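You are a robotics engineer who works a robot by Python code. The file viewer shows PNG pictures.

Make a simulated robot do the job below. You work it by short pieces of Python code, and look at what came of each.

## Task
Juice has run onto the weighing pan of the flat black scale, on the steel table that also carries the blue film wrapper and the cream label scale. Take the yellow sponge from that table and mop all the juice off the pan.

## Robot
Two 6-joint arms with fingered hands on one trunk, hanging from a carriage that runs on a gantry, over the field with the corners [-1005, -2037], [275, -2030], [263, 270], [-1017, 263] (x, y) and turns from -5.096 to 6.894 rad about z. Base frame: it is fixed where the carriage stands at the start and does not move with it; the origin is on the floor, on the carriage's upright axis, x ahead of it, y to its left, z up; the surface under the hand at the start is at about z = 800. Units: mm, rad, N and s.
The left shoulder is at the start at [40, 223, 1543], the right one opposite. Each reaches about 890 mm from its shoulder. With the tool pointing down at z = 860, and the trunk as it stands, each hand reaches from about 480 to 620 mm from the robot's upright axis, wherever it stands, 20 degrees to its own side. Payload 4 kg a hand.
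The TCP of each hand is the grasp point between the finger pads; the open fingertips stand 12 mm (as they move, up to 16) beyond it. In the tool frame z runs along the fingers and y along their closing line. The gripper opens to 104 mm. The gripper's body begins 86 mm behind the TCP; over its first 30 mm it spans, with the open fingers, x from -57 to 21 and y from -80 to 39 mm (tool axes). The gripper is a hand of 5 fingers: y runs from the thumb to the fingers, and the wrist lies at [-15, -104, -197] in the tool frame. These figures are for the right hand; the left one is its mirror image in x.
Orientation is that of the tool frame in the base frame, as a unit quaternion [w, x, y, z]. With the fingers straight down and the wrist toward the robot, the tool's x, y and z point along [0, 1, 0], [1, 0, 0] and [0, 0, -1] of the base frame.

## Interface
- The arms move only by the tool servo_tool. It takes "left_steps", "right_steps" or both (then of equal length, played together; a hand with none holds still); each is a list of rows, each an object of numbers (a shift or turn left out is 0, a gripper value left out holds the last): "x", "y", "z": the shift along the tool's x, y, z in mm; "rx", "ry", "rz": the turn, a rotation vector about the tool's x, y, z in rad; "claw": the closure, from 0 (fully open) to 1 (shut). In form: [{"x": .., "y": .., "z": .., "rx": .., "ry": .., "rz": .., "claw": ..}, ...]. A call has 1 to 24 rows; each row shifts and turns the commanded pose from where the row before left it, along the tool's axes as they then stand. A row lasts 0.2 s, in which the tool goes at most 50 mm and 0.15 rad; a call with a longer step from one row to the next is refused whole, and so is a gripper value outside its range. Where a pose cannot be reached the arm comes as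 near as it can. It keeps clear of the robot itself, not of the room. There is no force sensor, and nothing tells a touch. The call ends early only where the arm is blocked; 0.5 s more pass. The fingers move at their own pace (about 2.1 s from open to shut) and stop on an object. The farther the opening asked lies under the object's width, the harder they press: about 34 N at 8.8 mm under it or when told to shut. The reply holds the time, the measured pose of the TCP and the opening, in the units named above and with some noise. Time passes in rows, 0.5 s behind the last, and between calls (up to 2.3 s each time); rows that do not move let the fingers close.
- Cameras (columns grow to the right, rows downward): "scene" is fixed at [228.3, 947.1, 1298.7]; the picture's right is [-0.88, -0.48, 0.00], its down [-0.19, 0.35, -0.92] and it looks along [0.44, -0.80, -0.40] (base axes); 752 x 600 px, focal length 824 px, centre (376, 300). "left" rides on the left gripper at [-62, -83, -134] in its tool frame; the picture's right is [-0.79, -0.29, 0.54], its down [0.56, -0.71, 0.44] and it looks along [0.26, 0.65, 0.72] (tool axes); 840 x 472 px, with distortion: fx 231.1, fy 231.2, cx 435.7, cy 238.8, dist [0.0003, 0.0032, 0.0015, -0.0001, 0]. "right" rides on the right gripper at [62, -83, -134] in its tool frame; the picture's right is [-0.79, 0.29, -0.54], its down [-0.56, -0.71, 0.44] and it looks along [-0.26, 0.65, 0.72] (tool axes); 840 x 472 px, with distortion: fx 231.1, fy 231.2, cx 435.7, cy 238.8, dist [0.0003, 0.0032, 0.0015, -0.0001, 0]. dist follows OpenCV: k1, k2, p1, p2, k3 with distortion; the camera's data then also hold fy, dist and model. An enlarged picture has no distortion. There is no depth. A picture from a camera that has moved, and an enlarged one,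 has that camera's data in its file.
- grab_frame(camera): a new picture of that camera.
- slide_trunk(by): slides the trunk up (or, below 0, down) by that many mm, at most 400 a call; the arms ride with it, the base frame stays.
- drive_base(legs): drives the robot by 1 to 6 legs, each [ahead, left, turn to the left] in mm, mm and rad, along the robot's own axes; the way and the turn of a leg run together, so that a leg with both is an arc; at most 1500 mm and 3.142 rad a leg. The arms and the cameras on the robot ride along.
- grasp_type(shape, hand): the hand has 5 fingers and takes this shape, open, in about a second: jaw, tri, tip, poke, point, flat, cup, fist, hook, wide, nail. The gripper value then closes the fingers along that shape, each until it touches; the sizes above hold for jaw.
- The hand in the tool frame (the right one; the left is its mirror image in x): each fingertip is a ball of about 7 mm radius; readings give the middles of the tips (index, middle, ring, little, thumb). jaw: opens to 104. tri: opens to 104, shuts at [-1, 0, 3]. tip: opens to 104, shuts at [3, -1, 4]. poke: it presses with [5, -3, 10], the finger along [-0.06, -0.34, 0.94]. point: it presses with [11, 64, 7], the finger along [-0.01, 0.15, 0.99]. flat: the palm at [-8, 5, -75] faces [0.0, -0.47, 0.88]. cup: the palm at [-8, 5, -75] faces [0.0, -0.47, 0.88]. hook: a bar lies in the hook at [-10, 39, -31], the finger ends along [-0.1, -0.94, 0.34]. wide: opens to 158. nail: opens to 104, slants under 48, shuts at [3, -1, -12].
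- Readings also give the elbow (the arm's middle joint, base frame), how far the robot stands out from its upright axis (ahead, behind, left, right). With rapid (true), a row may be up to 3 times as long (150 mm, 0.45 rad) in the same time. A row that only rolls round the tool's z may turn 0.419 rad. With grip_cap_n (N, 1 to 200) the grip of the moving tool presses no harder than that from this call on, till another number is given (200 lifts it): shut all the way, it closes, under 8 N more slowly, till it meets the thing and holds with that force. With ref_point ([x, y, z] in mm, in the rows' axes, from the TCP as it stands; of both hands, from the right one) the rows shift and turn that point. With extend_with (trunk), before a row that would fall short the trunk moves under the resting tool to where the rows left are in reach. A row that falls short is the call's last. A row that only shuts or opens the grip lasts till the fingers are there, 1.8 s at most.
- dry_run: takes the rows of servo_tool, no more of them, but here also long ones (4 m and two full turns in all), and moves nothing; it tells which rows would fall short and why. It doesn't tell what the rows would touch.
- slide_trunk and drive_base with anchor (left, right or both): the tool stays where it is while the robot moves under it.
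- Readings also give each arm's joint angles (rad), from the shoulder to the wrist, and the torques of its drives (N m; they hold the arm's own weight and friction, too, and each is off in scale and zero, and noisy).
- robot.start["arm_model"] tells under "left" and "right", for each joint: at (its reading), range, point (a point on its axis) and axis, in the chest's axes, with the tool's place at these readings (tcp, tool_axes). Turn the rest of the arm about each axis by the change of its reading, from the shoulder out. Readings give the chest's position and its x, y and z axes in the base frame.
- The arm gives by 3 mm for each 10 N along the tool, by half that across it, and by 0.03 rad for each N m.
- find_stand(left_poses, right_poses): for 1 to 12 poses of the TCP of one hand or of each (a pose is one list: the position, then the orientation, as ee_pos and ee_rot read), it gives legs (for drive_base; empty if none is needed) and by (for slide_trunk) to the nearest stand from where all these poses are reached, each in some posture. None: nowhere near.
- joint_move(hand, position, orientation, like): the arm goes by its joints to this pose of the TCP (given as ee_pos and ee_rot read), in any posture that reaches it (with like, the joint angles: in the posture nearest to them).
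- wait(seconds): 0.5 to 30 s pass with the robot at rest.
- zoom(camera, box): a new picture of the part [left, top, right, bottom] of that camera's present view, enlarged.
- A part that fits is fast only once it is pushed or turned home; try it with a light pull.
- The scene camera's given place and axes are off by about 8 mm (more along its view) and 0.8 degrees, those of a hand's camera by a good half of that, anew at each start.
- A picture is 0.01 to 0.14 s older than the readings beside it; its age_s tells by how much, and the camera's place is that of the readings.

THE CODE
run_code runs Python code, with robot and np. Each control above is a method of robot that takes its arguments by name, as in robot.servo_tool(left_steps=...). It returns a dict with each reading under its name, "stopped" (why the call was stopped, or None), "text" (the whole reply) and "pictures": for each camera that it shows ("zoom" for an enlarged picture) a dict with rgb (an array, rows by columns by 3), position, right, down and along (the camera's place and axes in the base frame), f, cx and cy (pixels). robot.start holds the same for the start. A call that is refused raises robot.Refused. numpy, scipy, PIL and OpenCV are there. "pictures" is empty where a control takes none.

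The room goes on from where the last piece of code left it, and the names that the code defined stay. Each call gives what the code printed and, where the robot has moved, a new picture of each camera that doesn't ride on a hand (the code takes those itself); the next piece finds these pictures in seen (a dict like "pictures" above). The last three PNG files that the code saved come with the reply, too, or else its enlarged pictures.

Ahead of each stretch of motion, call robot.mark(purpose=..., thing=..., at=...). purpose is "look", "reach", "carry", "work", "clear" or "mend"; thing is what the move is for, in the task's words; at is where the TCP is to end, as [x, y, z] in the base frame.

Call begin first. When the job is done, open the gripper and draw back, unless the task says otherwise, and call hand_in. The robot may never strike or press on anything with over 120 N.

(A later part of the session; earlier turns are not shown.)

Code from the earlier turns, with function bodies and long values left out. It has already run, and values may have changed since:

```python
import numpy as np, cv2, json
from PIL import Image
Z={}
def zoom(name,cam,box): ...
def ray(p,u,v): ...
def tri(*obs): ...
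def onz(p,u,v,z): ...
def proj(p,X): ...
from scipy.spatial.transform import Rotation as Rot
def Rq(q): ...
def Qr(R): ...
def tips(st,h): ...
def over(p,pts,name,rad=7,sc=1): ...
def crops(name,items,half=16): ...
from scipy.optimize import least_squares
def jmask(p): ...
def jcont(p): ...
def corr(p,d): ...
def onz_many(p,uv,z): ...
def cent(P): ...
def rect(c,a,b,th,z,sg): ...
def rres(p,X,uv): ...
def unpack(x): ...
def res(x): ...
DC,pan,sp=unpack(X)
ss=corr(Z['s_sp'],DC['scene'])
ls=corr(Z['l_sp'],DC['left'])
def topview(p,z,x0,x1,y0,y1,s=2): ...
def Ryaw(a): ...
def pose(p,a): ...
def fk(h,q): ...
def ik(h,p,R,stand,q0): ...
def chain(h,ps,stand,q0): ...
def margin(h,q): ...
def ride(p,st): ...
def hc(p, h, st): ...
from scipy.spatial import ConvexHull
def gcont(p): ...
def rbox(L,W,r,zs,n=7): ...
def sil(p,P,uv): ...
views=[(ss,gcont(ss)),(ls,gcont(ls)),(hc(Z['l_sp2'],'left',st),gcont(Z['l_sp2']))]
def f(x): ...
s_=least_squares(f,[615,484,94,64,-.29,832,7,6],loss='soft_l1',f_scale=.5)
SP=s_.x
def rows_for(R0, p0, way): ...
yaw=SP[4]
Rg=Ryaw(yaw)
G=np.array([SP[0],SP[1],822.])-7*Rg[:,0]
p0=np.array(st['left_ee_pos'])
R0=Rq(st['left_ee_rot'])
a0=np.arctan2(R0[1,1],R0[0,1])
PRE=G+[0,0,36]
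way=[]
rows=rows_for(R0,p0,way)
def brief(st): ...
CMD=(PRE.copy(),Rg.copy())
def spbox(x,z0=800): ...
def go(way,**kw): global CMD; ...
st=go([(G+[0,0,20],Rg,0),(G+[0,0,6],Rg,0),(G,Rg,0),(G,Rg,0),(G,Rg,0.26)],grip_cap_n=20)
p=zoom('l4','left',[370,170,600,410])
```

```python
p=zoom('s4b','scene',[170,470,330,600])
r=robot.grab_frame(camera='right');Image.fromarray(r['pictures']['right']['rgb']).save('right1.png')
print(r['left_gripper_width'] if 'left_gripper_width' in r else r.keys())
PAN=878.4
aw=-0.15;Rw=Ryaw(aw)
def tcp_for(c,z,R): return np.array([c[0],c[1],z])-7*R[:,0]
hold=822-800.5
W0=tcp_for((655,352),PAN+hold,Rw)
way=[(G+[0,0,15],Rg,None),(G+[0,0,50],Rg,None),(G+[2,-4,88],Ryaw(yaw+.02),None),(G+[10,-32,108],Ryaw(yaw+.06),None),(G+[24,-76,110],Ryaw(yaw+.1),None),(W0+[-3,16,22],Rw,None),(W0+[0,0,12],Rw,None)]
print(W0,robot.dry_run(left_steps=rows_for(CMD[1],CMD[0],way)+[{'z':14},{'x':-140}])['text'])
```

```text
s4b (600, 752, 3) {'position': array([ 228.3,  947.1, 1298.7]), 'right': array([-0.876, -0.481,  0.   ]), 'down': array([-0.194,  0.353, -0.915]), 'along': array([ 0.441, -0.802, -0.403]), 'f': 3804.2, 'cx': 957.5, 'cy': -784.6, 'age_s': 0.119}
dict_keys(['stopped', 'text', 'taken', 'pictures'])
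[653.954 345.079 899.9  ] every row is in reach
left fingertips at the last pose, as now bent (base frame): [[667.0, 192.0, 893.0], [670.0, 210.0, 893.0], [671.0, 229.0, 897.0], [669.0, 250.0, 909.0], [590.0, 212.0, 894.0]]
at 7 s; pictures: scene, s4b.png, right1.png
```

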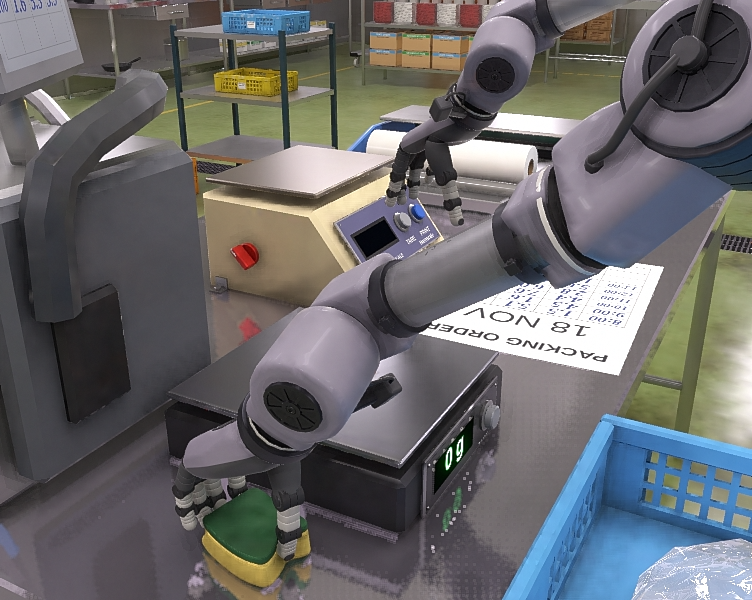

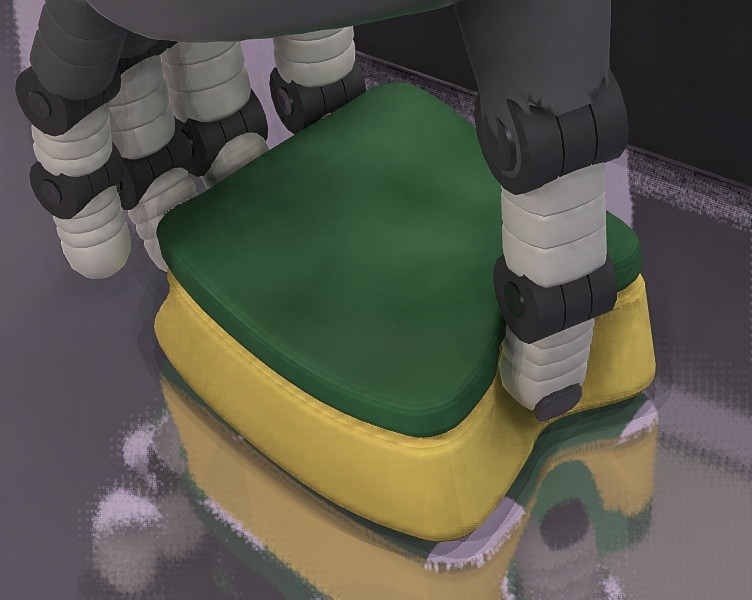

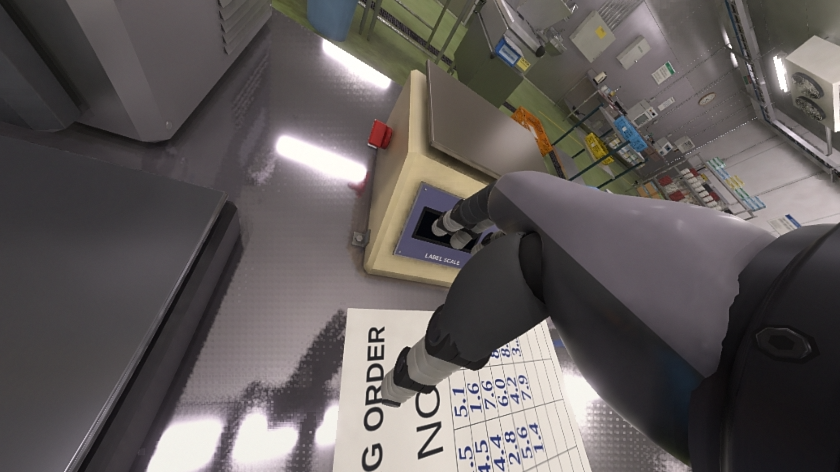

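```python
d=robot.dry_run(left_steps=[{'z':0}]);print({k:v for k,v in d.items() if k!='pictures'})
p=zoom('s4c','scene',[170,470,330,600])
p=zoom('l4c','left',[370,170,600,410])
```

```text
{'stopped': None, 'text': 'every row is in reach\nleft fingertips at the last pose, as now bent (base frame): [[645.0, 457.0, 818.0], [651.0, 476.0, 818.0], [655.0, 494.0, 822.0], [656.0, 515.0, 834.0], [573.0, 489.0, 819.0]]', 'every row is in reach': '', 'left fingertips at the last pose, as now bent (base frame)': [[645.0, 457.0, 818.0], [651.0, 476.0, 818.0], [655.0, 494.0, 822.0], [656.0, 515.0, 834.0], [573.0, 489.0, 819.0]]}
s4c (600, 752, 3) {'position': array([ 228.3,  947.1, 1298.7]), 'right': array([-0.876, -0.481,  0.   ]), 'down': array([-0.194,  0.353, -0.915]), 'along': array([ 0.441, -0.802, -0.403]), 'f': 3804.2, 'cx': 957.5, 'cy': -784.6, 'age_s': 0.119}
l4c (475, 840, 3) {'position': array([515. , 443. , 956.7]), 'right': array([-0.505, -0.667, -0.548]), 'down': array([-0.509,  0.743, -0.435]), 'along': array([ 0.697,  0.059, -0.715]), 'f': 458.3, 'cx': 322.2, 'cy': 136.6, 'age_s': 0.105}
at 7 s; pictures: scene, s4c.png, l4c.png
```

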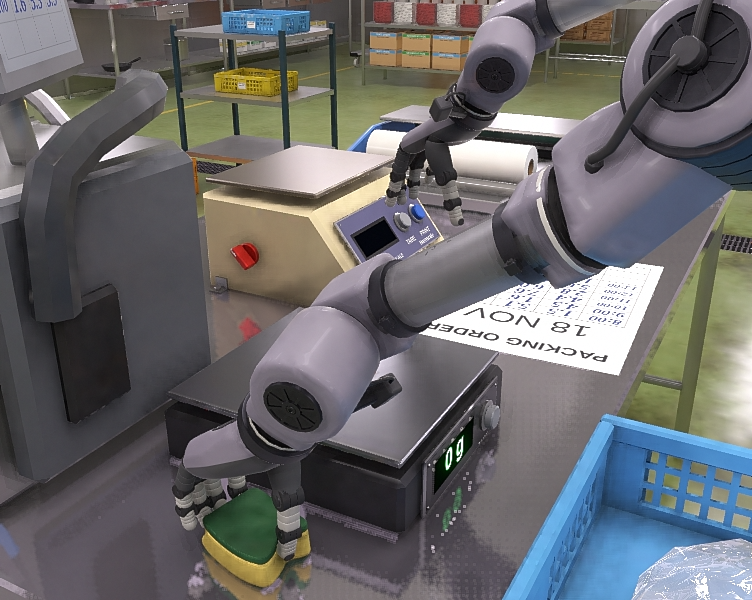

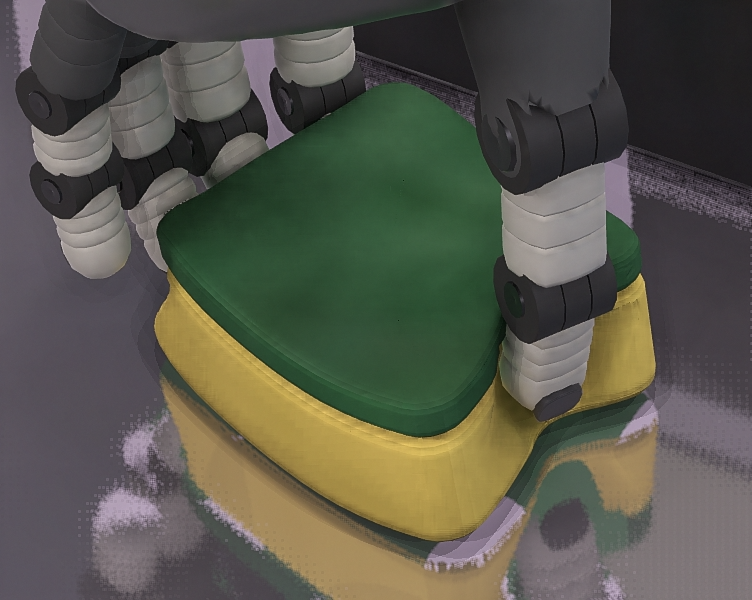

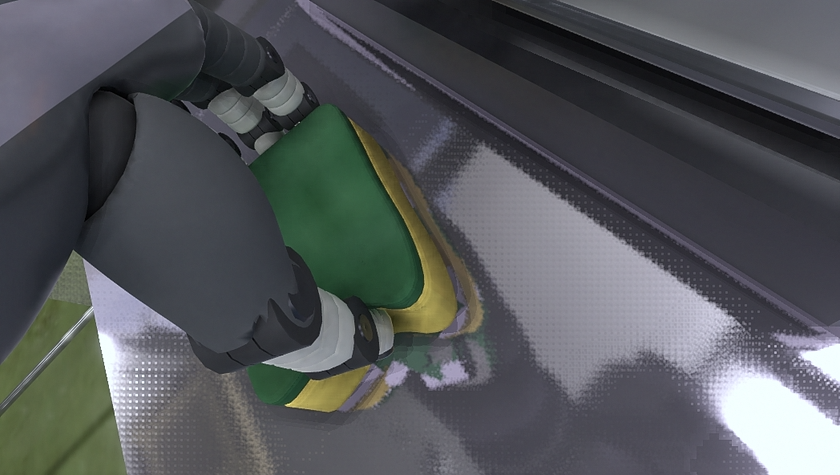

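```python
W0=tcp_for((657,353),PAN+hold,Rw)
way=[(G+[0,0,3],Rg,None),(G+[0,0,18],Rg,None),(G+[0,0,52],Rg,None),(G+[2,-4,88],Ryaw(yaw+.02),None),(G+[10,-32,108],Ryaw(yaw+.06),None),(G+[24,-76,110],Ryaw(yaw+.1),None),(W0+[-4,20,22],Rw,None),(W0+[0,0,12],Rw,None)]
robot.mark(purpose='carry',thing='yellow sponge',at=[float(v) for v in W0])
st=go(way,grip_cap_n=12)
p=zoom('s5','scene',[170,290,400,470])
p=zoom('l5','left',[370,150,680,420])
```

```text
t 8.7 stopped None [655.2, 345.6, 913.0] [-0.001, 0.76, 0.65, 0.002] w 63.8 
 tips [[-8.6, 37.8, 3.7], [10.4, 37.8, 3.9], [29.3, 32.5, -0.2], [49.1, 30.5, -11.8], [-0.2, -43.2, 2.7]] 
 q [0.002, 0.209, 0.0, 1.307, 0.035, -0.686, 0.29] tau [10.38, 3.97, -0.11, 7.49, -0.82, 0.79, -0.11] chest [75.3, 165.7, 1542.8]
s5 (600, 752, 3) {'position': array([ 228.3,  947.1, 1298.7]), 'right': array([-0.876, -0.481,  0.   ]), 'down': array([-0.194,  0.353, -0.915]), 'along': array([ 0.441, -0.802, -0.403]), 'f': 2694.9, 'cx': 673.5, 'cy': 38.4, 'age_s': 0.131}
l5 (475, 840, 3) {'position': array([ 563.1,  296.6, 1047.8]), 'right': array([-0.406, -0.733, -0.545]), 'down': array([-0.611,  0.662, -0.435]), 'along': array([ 0.68 ,  0.156, -0.717]), 'f': 407.5, 'cx': 263.4, 'cy': 156.8, 'age_s': 0.117}
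at 9 s; pictures: scene, s5.png, l5.png
```

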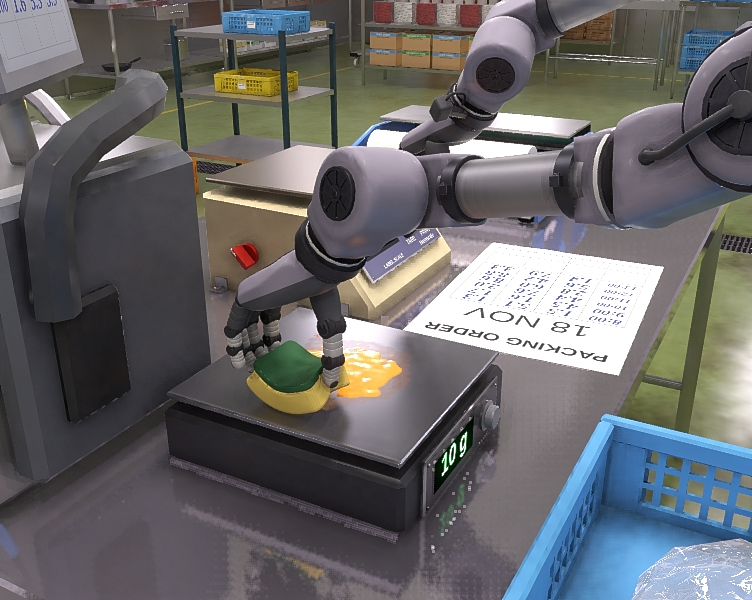

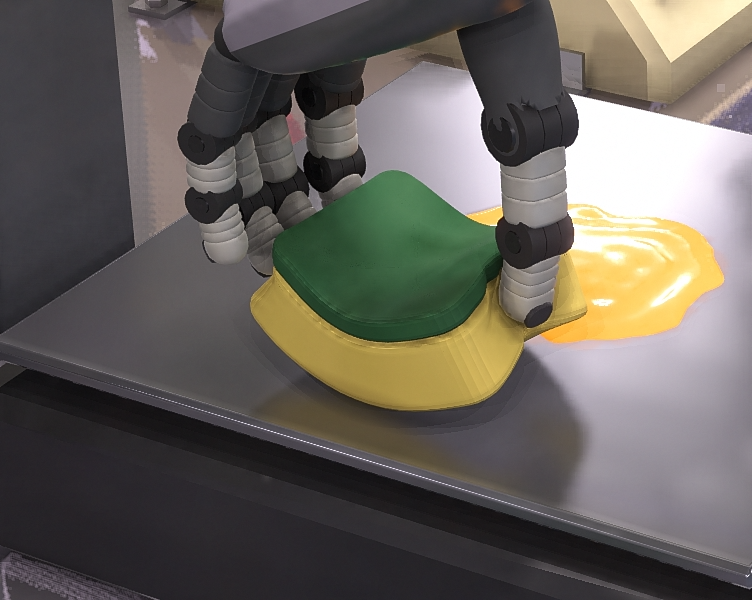

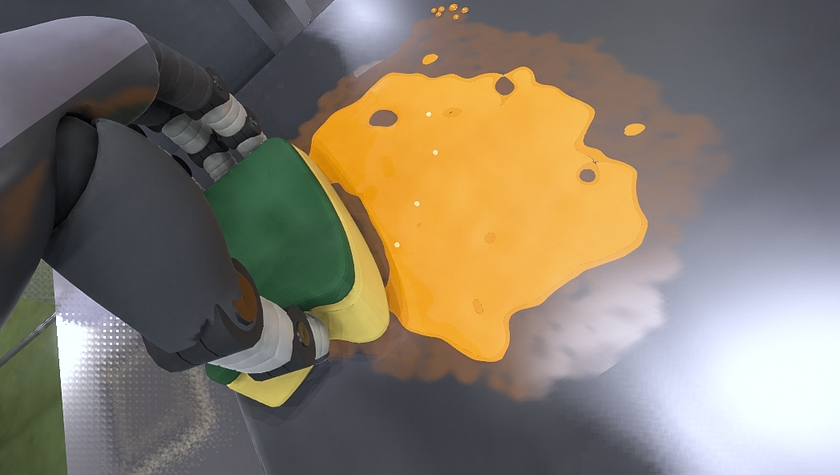

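```python
def look(tag,box=(520,780,150,410)):
    r=robot.grab_frame(camera='left');pl=r['pictures']['left']
    Image.fromarray(cv2.resize(pl['rgb'],None,fx=1.5,fy=1.5,interpolation=cv2.INTER_CUBIC)).save(f'l_{tag}.png')
    ps=robot.zoom(camera='scene',box=[160,290,510,500])['pictures']['zoom'];Image.fromarray(ps['rgb']).save(f's_{tag}.png')
    a=topview(hc(pl,'left',st),879,*box,s=2.5);b=topview(corr(ps,DC['scene']),879,*box,s=2.5)
    Image.fromarray(np.hstack([a,b])).save(f'top_{tag}.png')
    return pl,ps
pl,ps=look('6',(500,780,150,410))
d=robot.dry_run(left_steps=[{'z':0}]);print(d['text'])
```

```text
every row is in reach
left fingertips at the last pose, as now bent (base frame): [[691.0, 331.0, 908.0], [694.0, 350.0, 908.0], [692.0, 369.0, 912.0], [692.0, 389.0, 924.0], [612.0, 352.0, 909.0]]
at 13 s; pictures: scene, l_6.png, s_6.png, top_6.png
```

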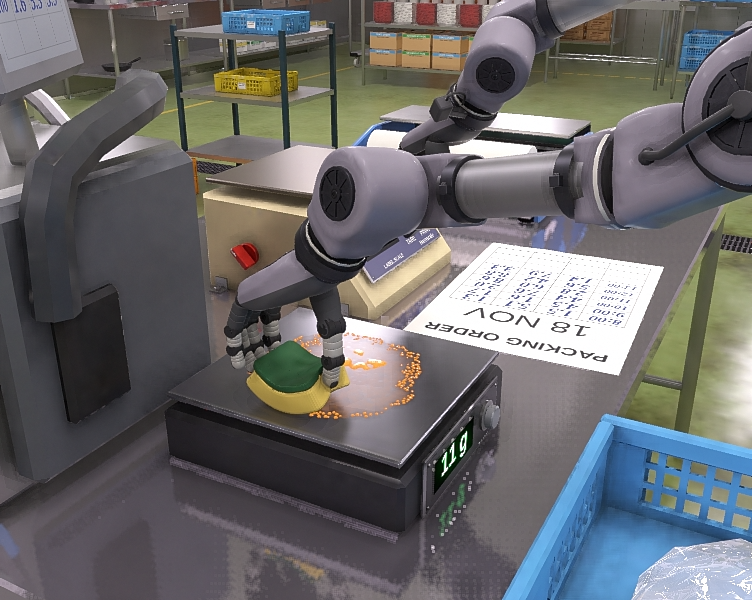

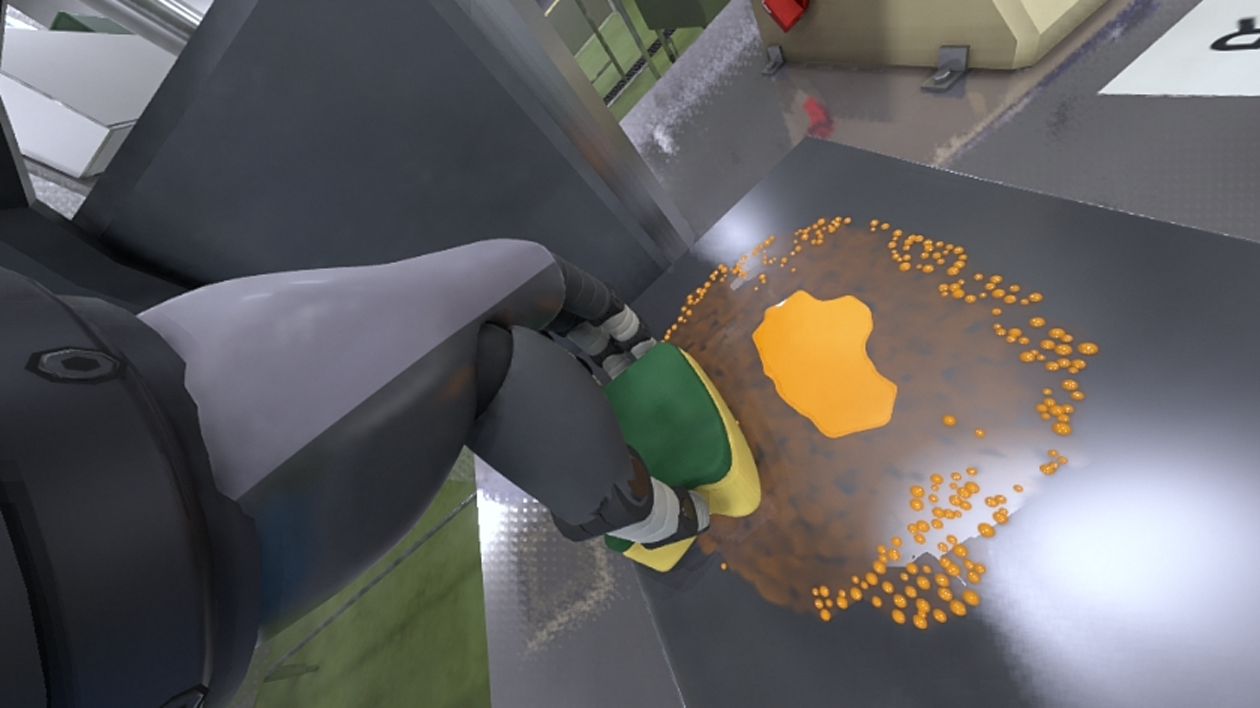

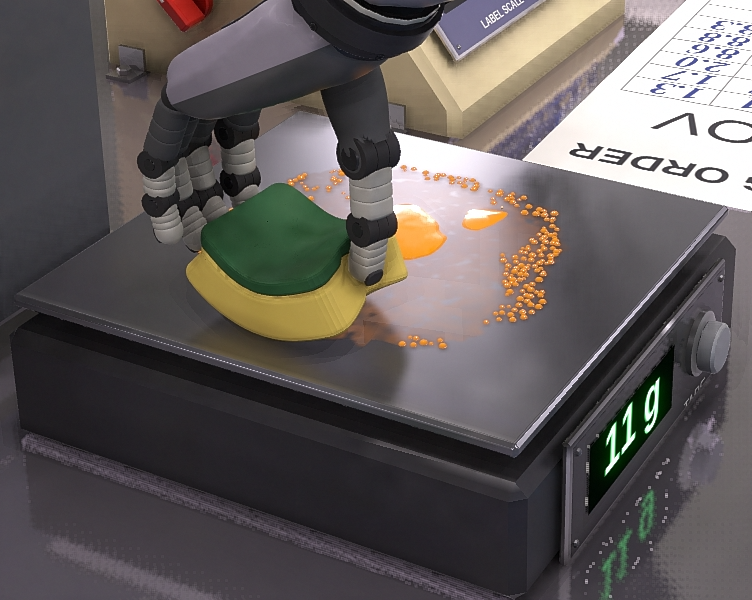

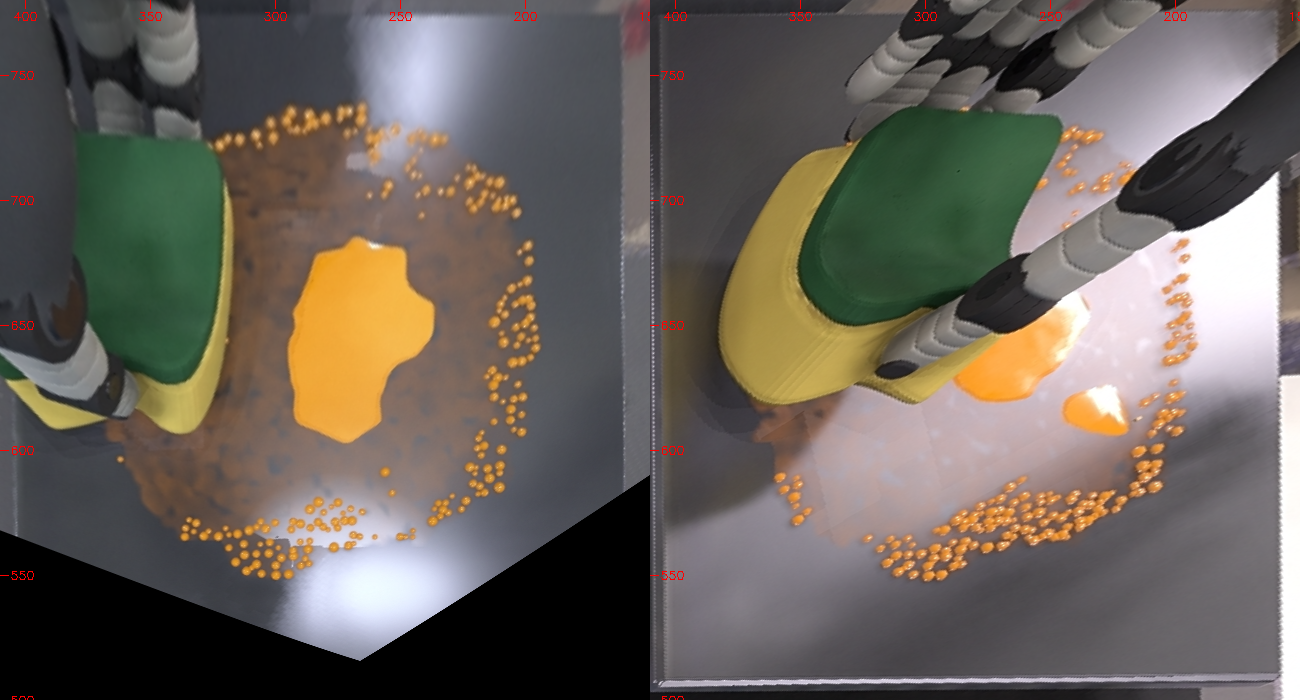

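```python
ZW=899.0
def T(x,y,z=None,R=None):
    R=Rw if R is None else R
    return (tcp_for((x,y),ZW if z is None else z,R),R,None)
way=[T(657,353,904),T(656,350,ZW)]+[T(656-1.0*i,350-9*i) for i in range(1,11)]
robot.mark(purpose='work',thing='juice on the weighing pan',at=[float(v) for v in way[-1][0]])
st=go(way)
pl,ps=look('7',(500,780,150,410))
```

```text
t 16.1 stopped None [643.8, 252.5, 899.3] [-0.001, 0.76, 0.65, 0.002] w 64.0 
 tips [[-8.6, 37.8, 3.7], [10.4, 37.8, 3.9], [29.4, 34.6, -0.6], [49.1, 30.5, -11.8], [-0.2, -44.3, 2.9]] 
 q [0.073, 0.012, 0.0, 1.199, -0.227, -0.654, 0.38] tau [10.56, 0.4, -0.3, 7.42, -0.73, 0.65, -0.11] chest [75.4, 165.7, 1542.8]
at 17 s; pictures: scene, l_7.png, s_7.png, top_7.png
```

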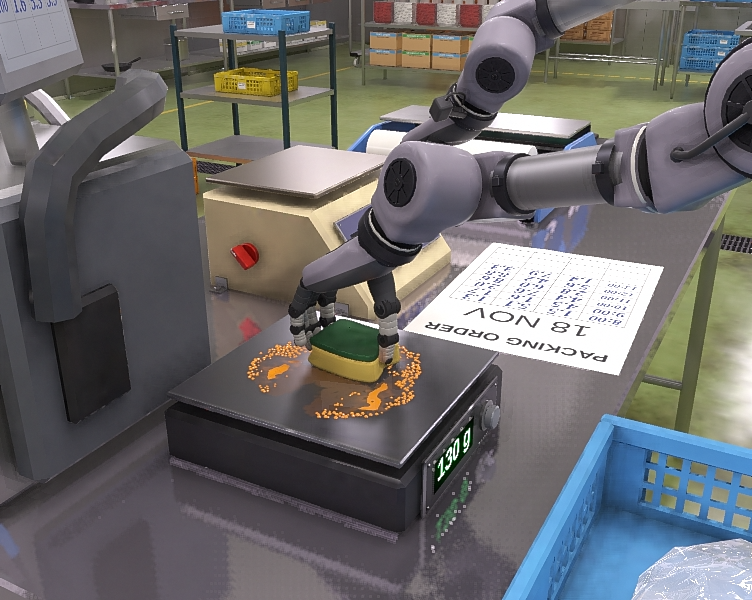

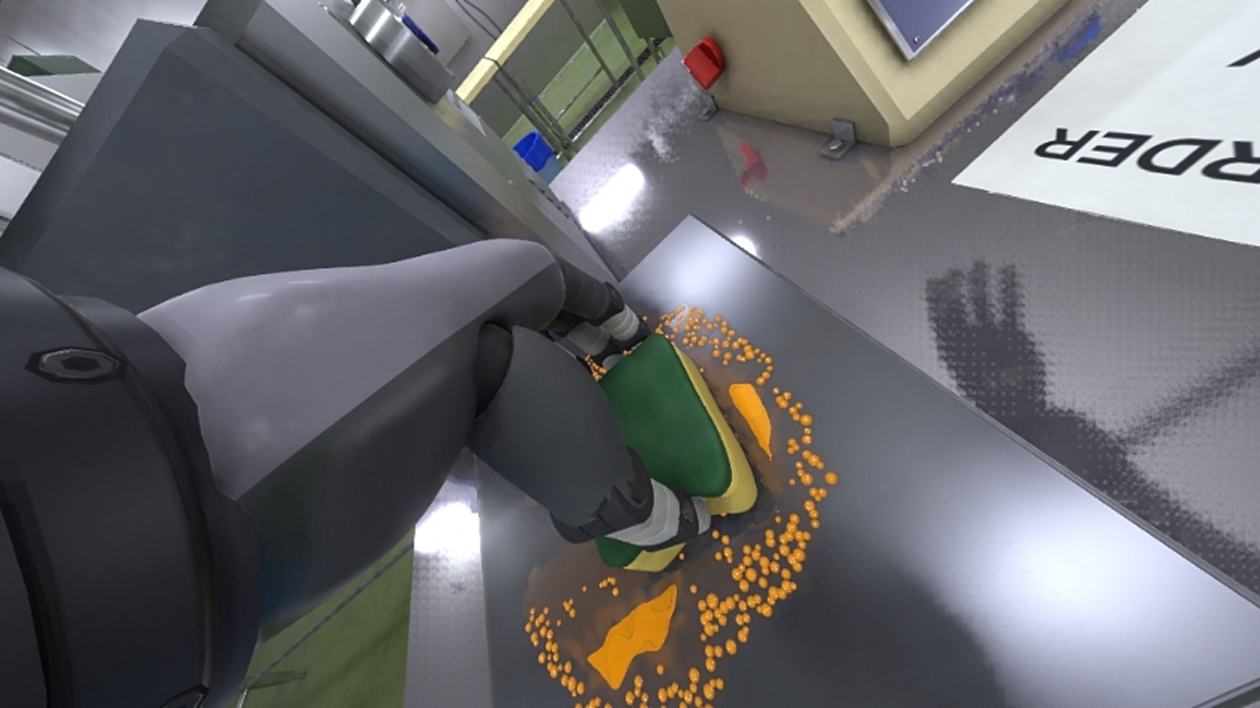

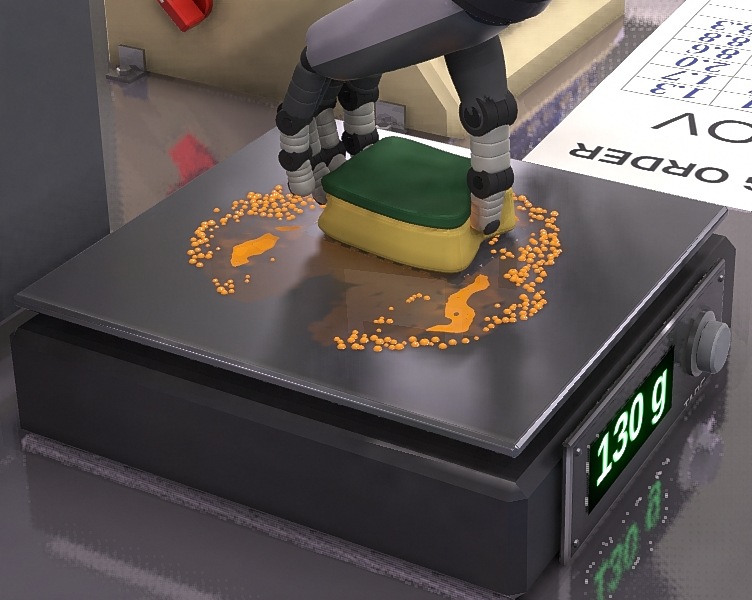

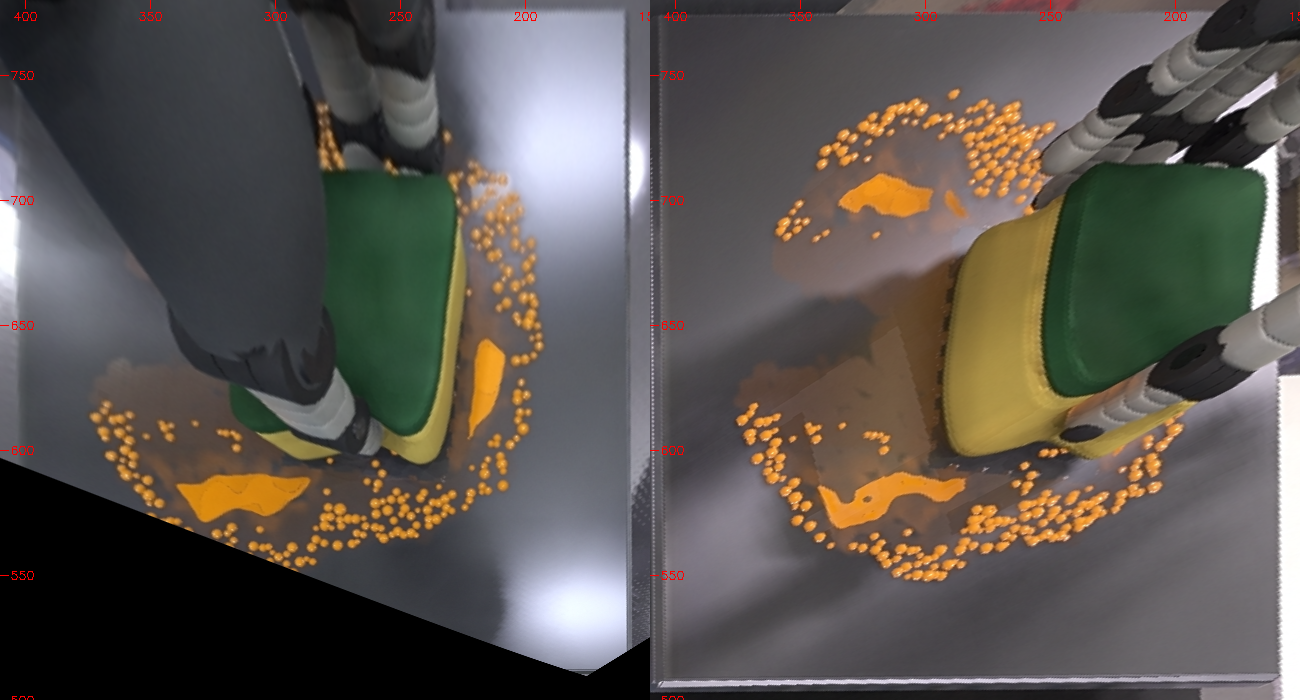

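```python
from scipy.interpolate import splprep,splev
def spline(pts,n):
    pts=np.array(pts,float);tck,_=splprep(pts.T,s=0,k=min(3,len(pts)-1));u=np.linspace(0,1,600);P=np.array(splev(u,tck)).T
    s=np.r_[0,np.cumsum(np.linalg.norm(np.diff(P,axis=0),axis=1))];t=np.linspace(0,s[-1],n+1)[1:]
    print('length',s[-1].round(),'per row',(s[-1]/n).round(1));return np.stack([np.interp(t,s,P[:,k]) for k in range(P.shape[1])],1)
ZW=898.5
path=spline([(646,260),(652,232),(640,213),(608,216),(584,240),(574,275),(574,310),(588,342),(618,357),(650,356)],24)
way=[T(*p) for p in path]
robot.mark(purpose='work',thing='juice on the weighing pan',at=[float(v) for v in way[-1][0]])
st=go(way)
pl,ps=look('8',(500,780,150,410))
```

```text
length 294.0 per row 12.3
t 21.9 stopped None [646.9, 348.6, 898.5] [-0.002, 0.76, 0.65, 0.001] w 64.3 
 tips [[-8.6, 37.8, 3.7], [10.4, 37.8, 3.9], [29.4, 34.6, -0.6], [49.1, 30.5, -11.8], [-0.3, -44.1, 3.4]] 
 q [-0.009, 0.206, 0.0, 1.267, 0.031, -0.637, 0.29] tau [8.95, 3.36, -0.25, 7.38, -0.86, 0.67, -0.03] chest [75.2, 165.7, 1542.8]
at 22 s; pictures: scene, l_8.png, s_8.png, top_8.png
```

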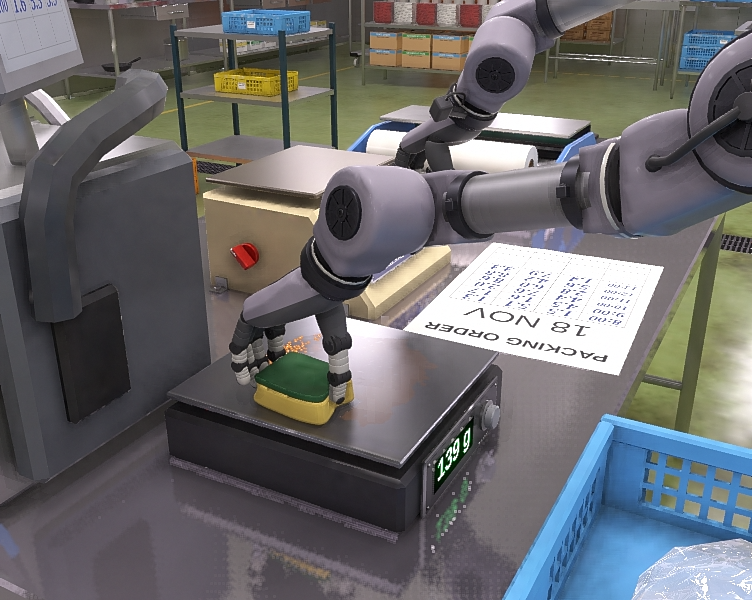

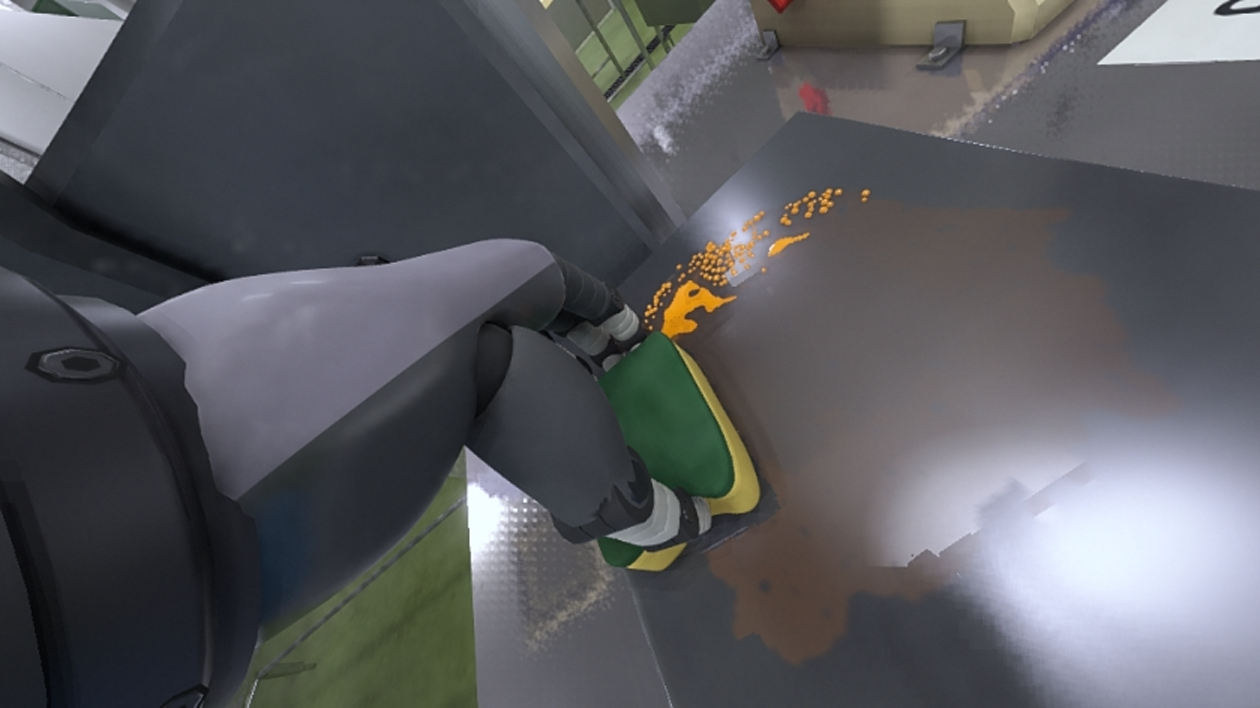

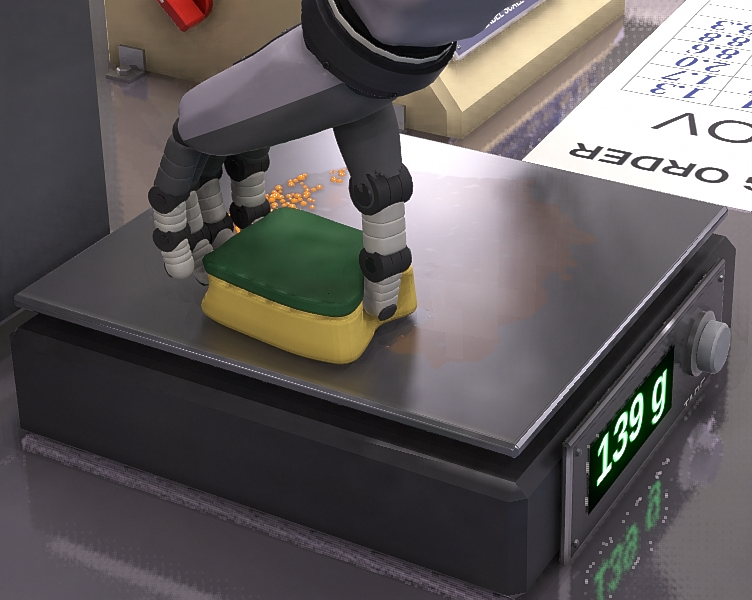

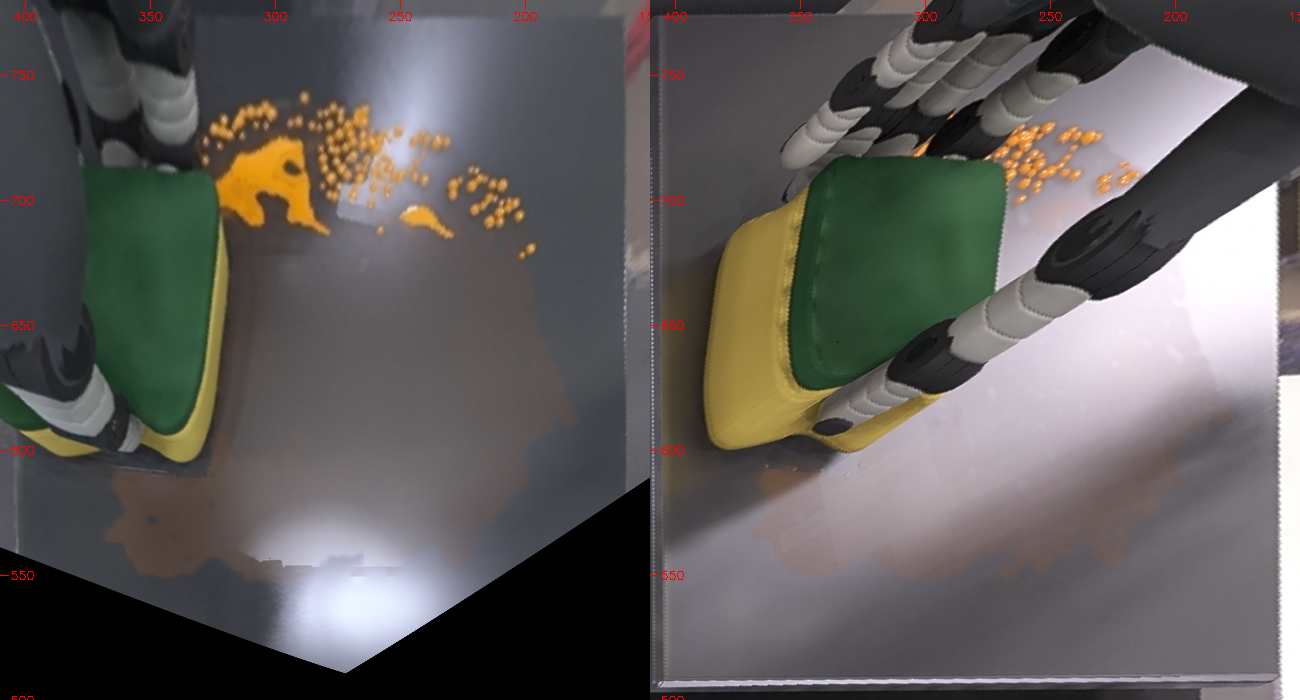

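```python
path=spline([(650,356),(684,352),(712,328),(721,292),(718,256),(704,223),(678,212)],21)
way=[T(*p) for p in path]
robot.mark(purpose='work',thing='juice on the weighing pan',at=[float(v) for v in way[-1][0]])
st=go(way)
pl,ps=look('9',(500,780,150,410))
```

```text
length 211.0 per row 10.1
t 27.2 stopped None [677.4, 203.6, 898.3] [-0.001, 0.76, 0.65, 0.002] w 64.4 
 tips [[-8.6, 37.8, 3.7], [10.4, 37.8, 3.9], [29.4, 34.6, -0.6], [49.1, 30.5, -11.8], [-0.3, -44.1, 3.4]] 
 q [0.23, -0.044, 0.0, 0.983, -0.335, -0.604, 0.456] tau [13.67, -0.6, -0.33, 6.72, -0.64, 0.37, -0.11] chest [75.4, 165.6, 1542.8]
at 28 s; pictures: scene, l_9.png, s_9.png, top_9.png
```

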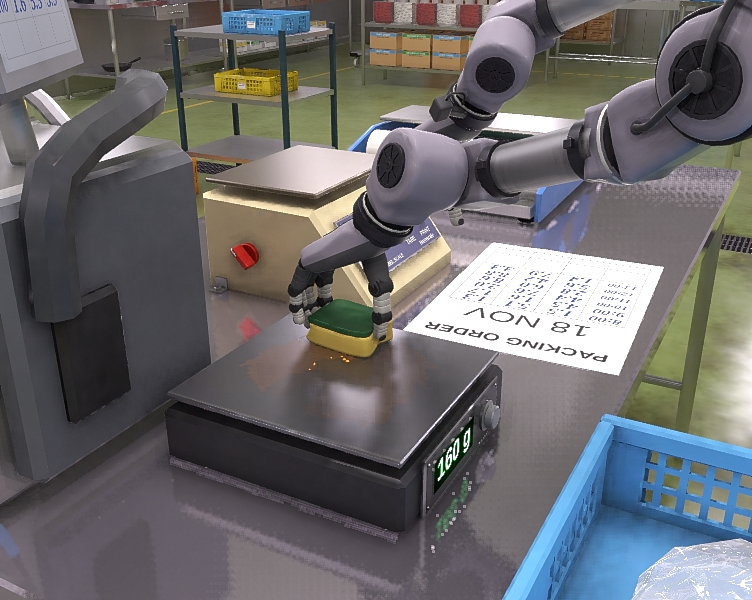

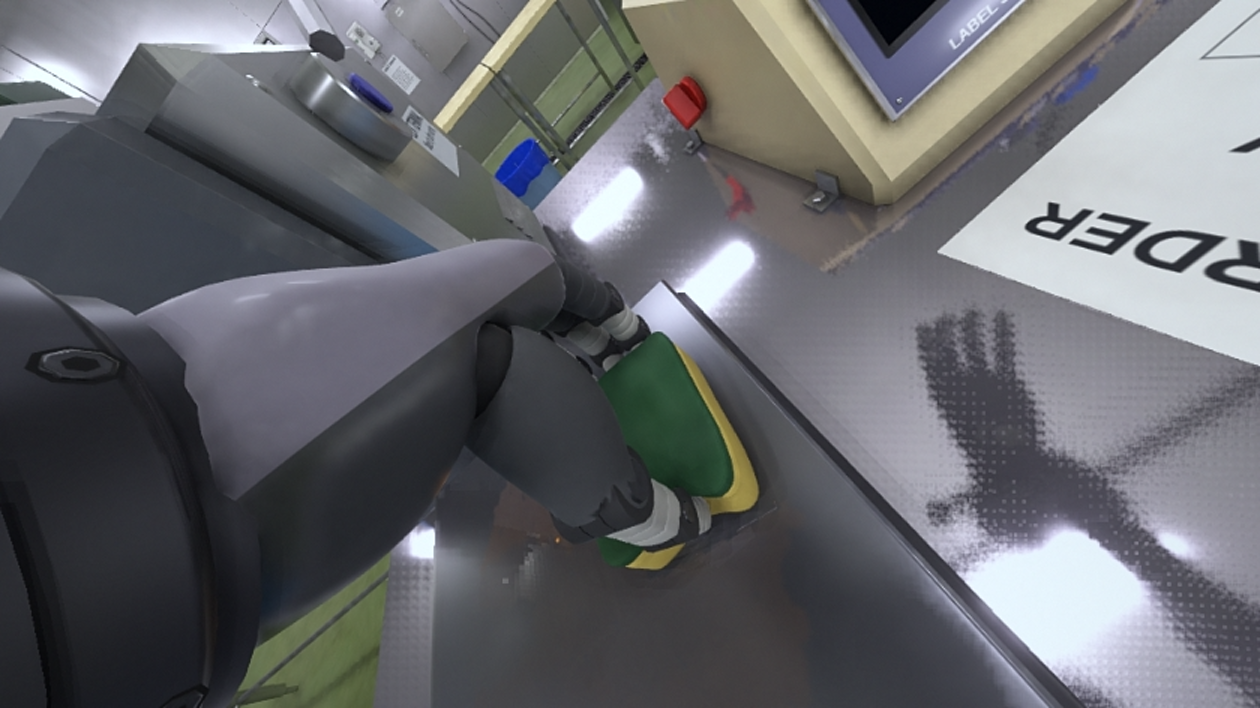

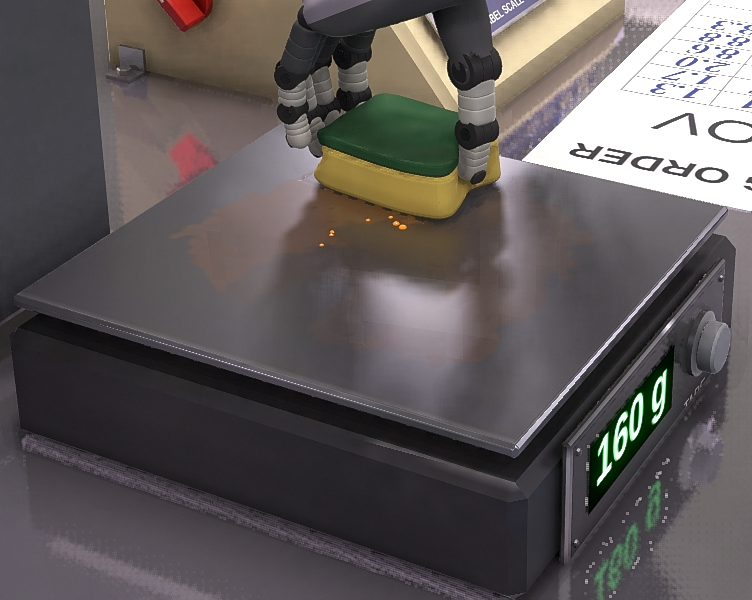

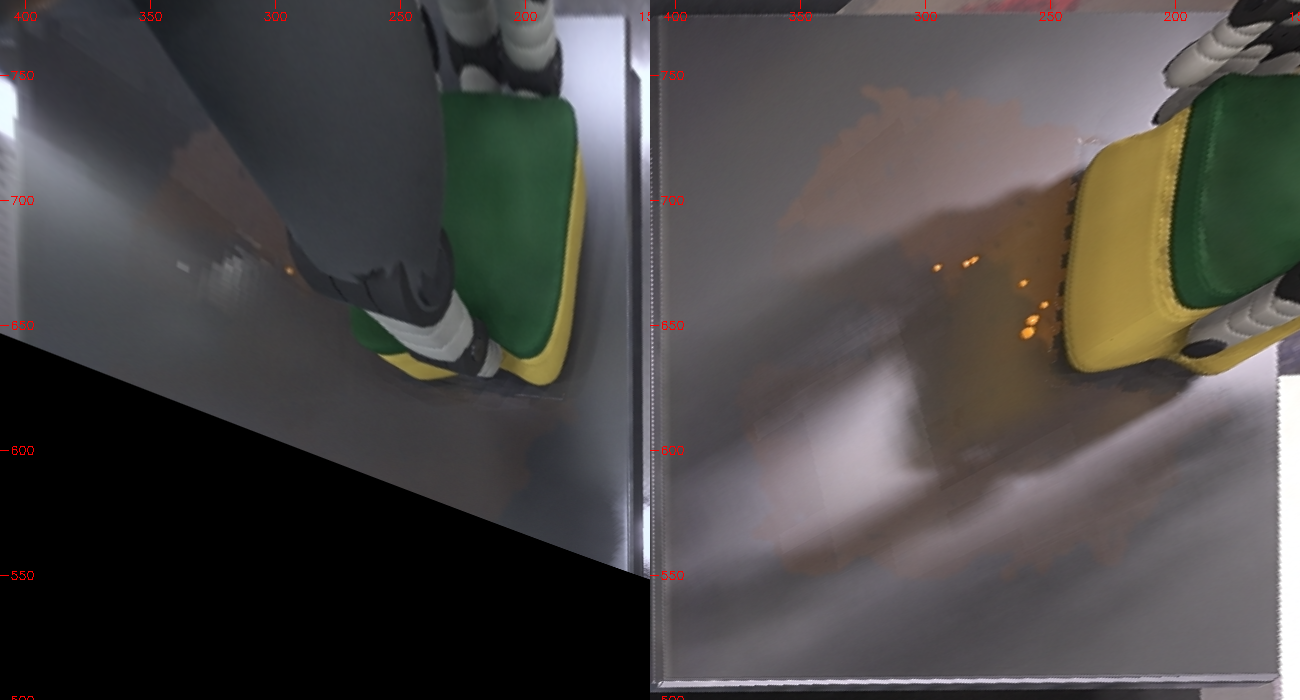

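```python
path=spline([(678,212),(665,232),(661,265),(664,300),(668,335)],15)
way=[T(*p) for p in path]
robot.mark(purpose='work',thing='juice on the weighing pan',at=[float(v) for v in way[-1][0]])
st=go(way)
pl,ps=look('10',(500,780,150,410))
```

```text
length 128.0 per row 8.5
t 30.9 stopped None [667.2, 327.2, 897.2] [-0.001, 0.76, 0.65, 0.002] w 64.4 
 tips [[-8.6, 37.8, 3.7], [10.4, 37.8, 3.9], [29.4, 34.6, -0.6], [49.1, 30.5, -11.8], [-0.3, -44.1, 3.4]] 
 q [0.073, 0.171, 0.0, 1.18, -0.003, -0.628, 0.286] tau [9.95, 3.1, -0.12, 6.85, -0.92, 0.53, -0.06] chest [75.4, 165.6, 1542.8]
at 31 s; pictures: scene, l_10.png, s_10.png, top_10.png
```

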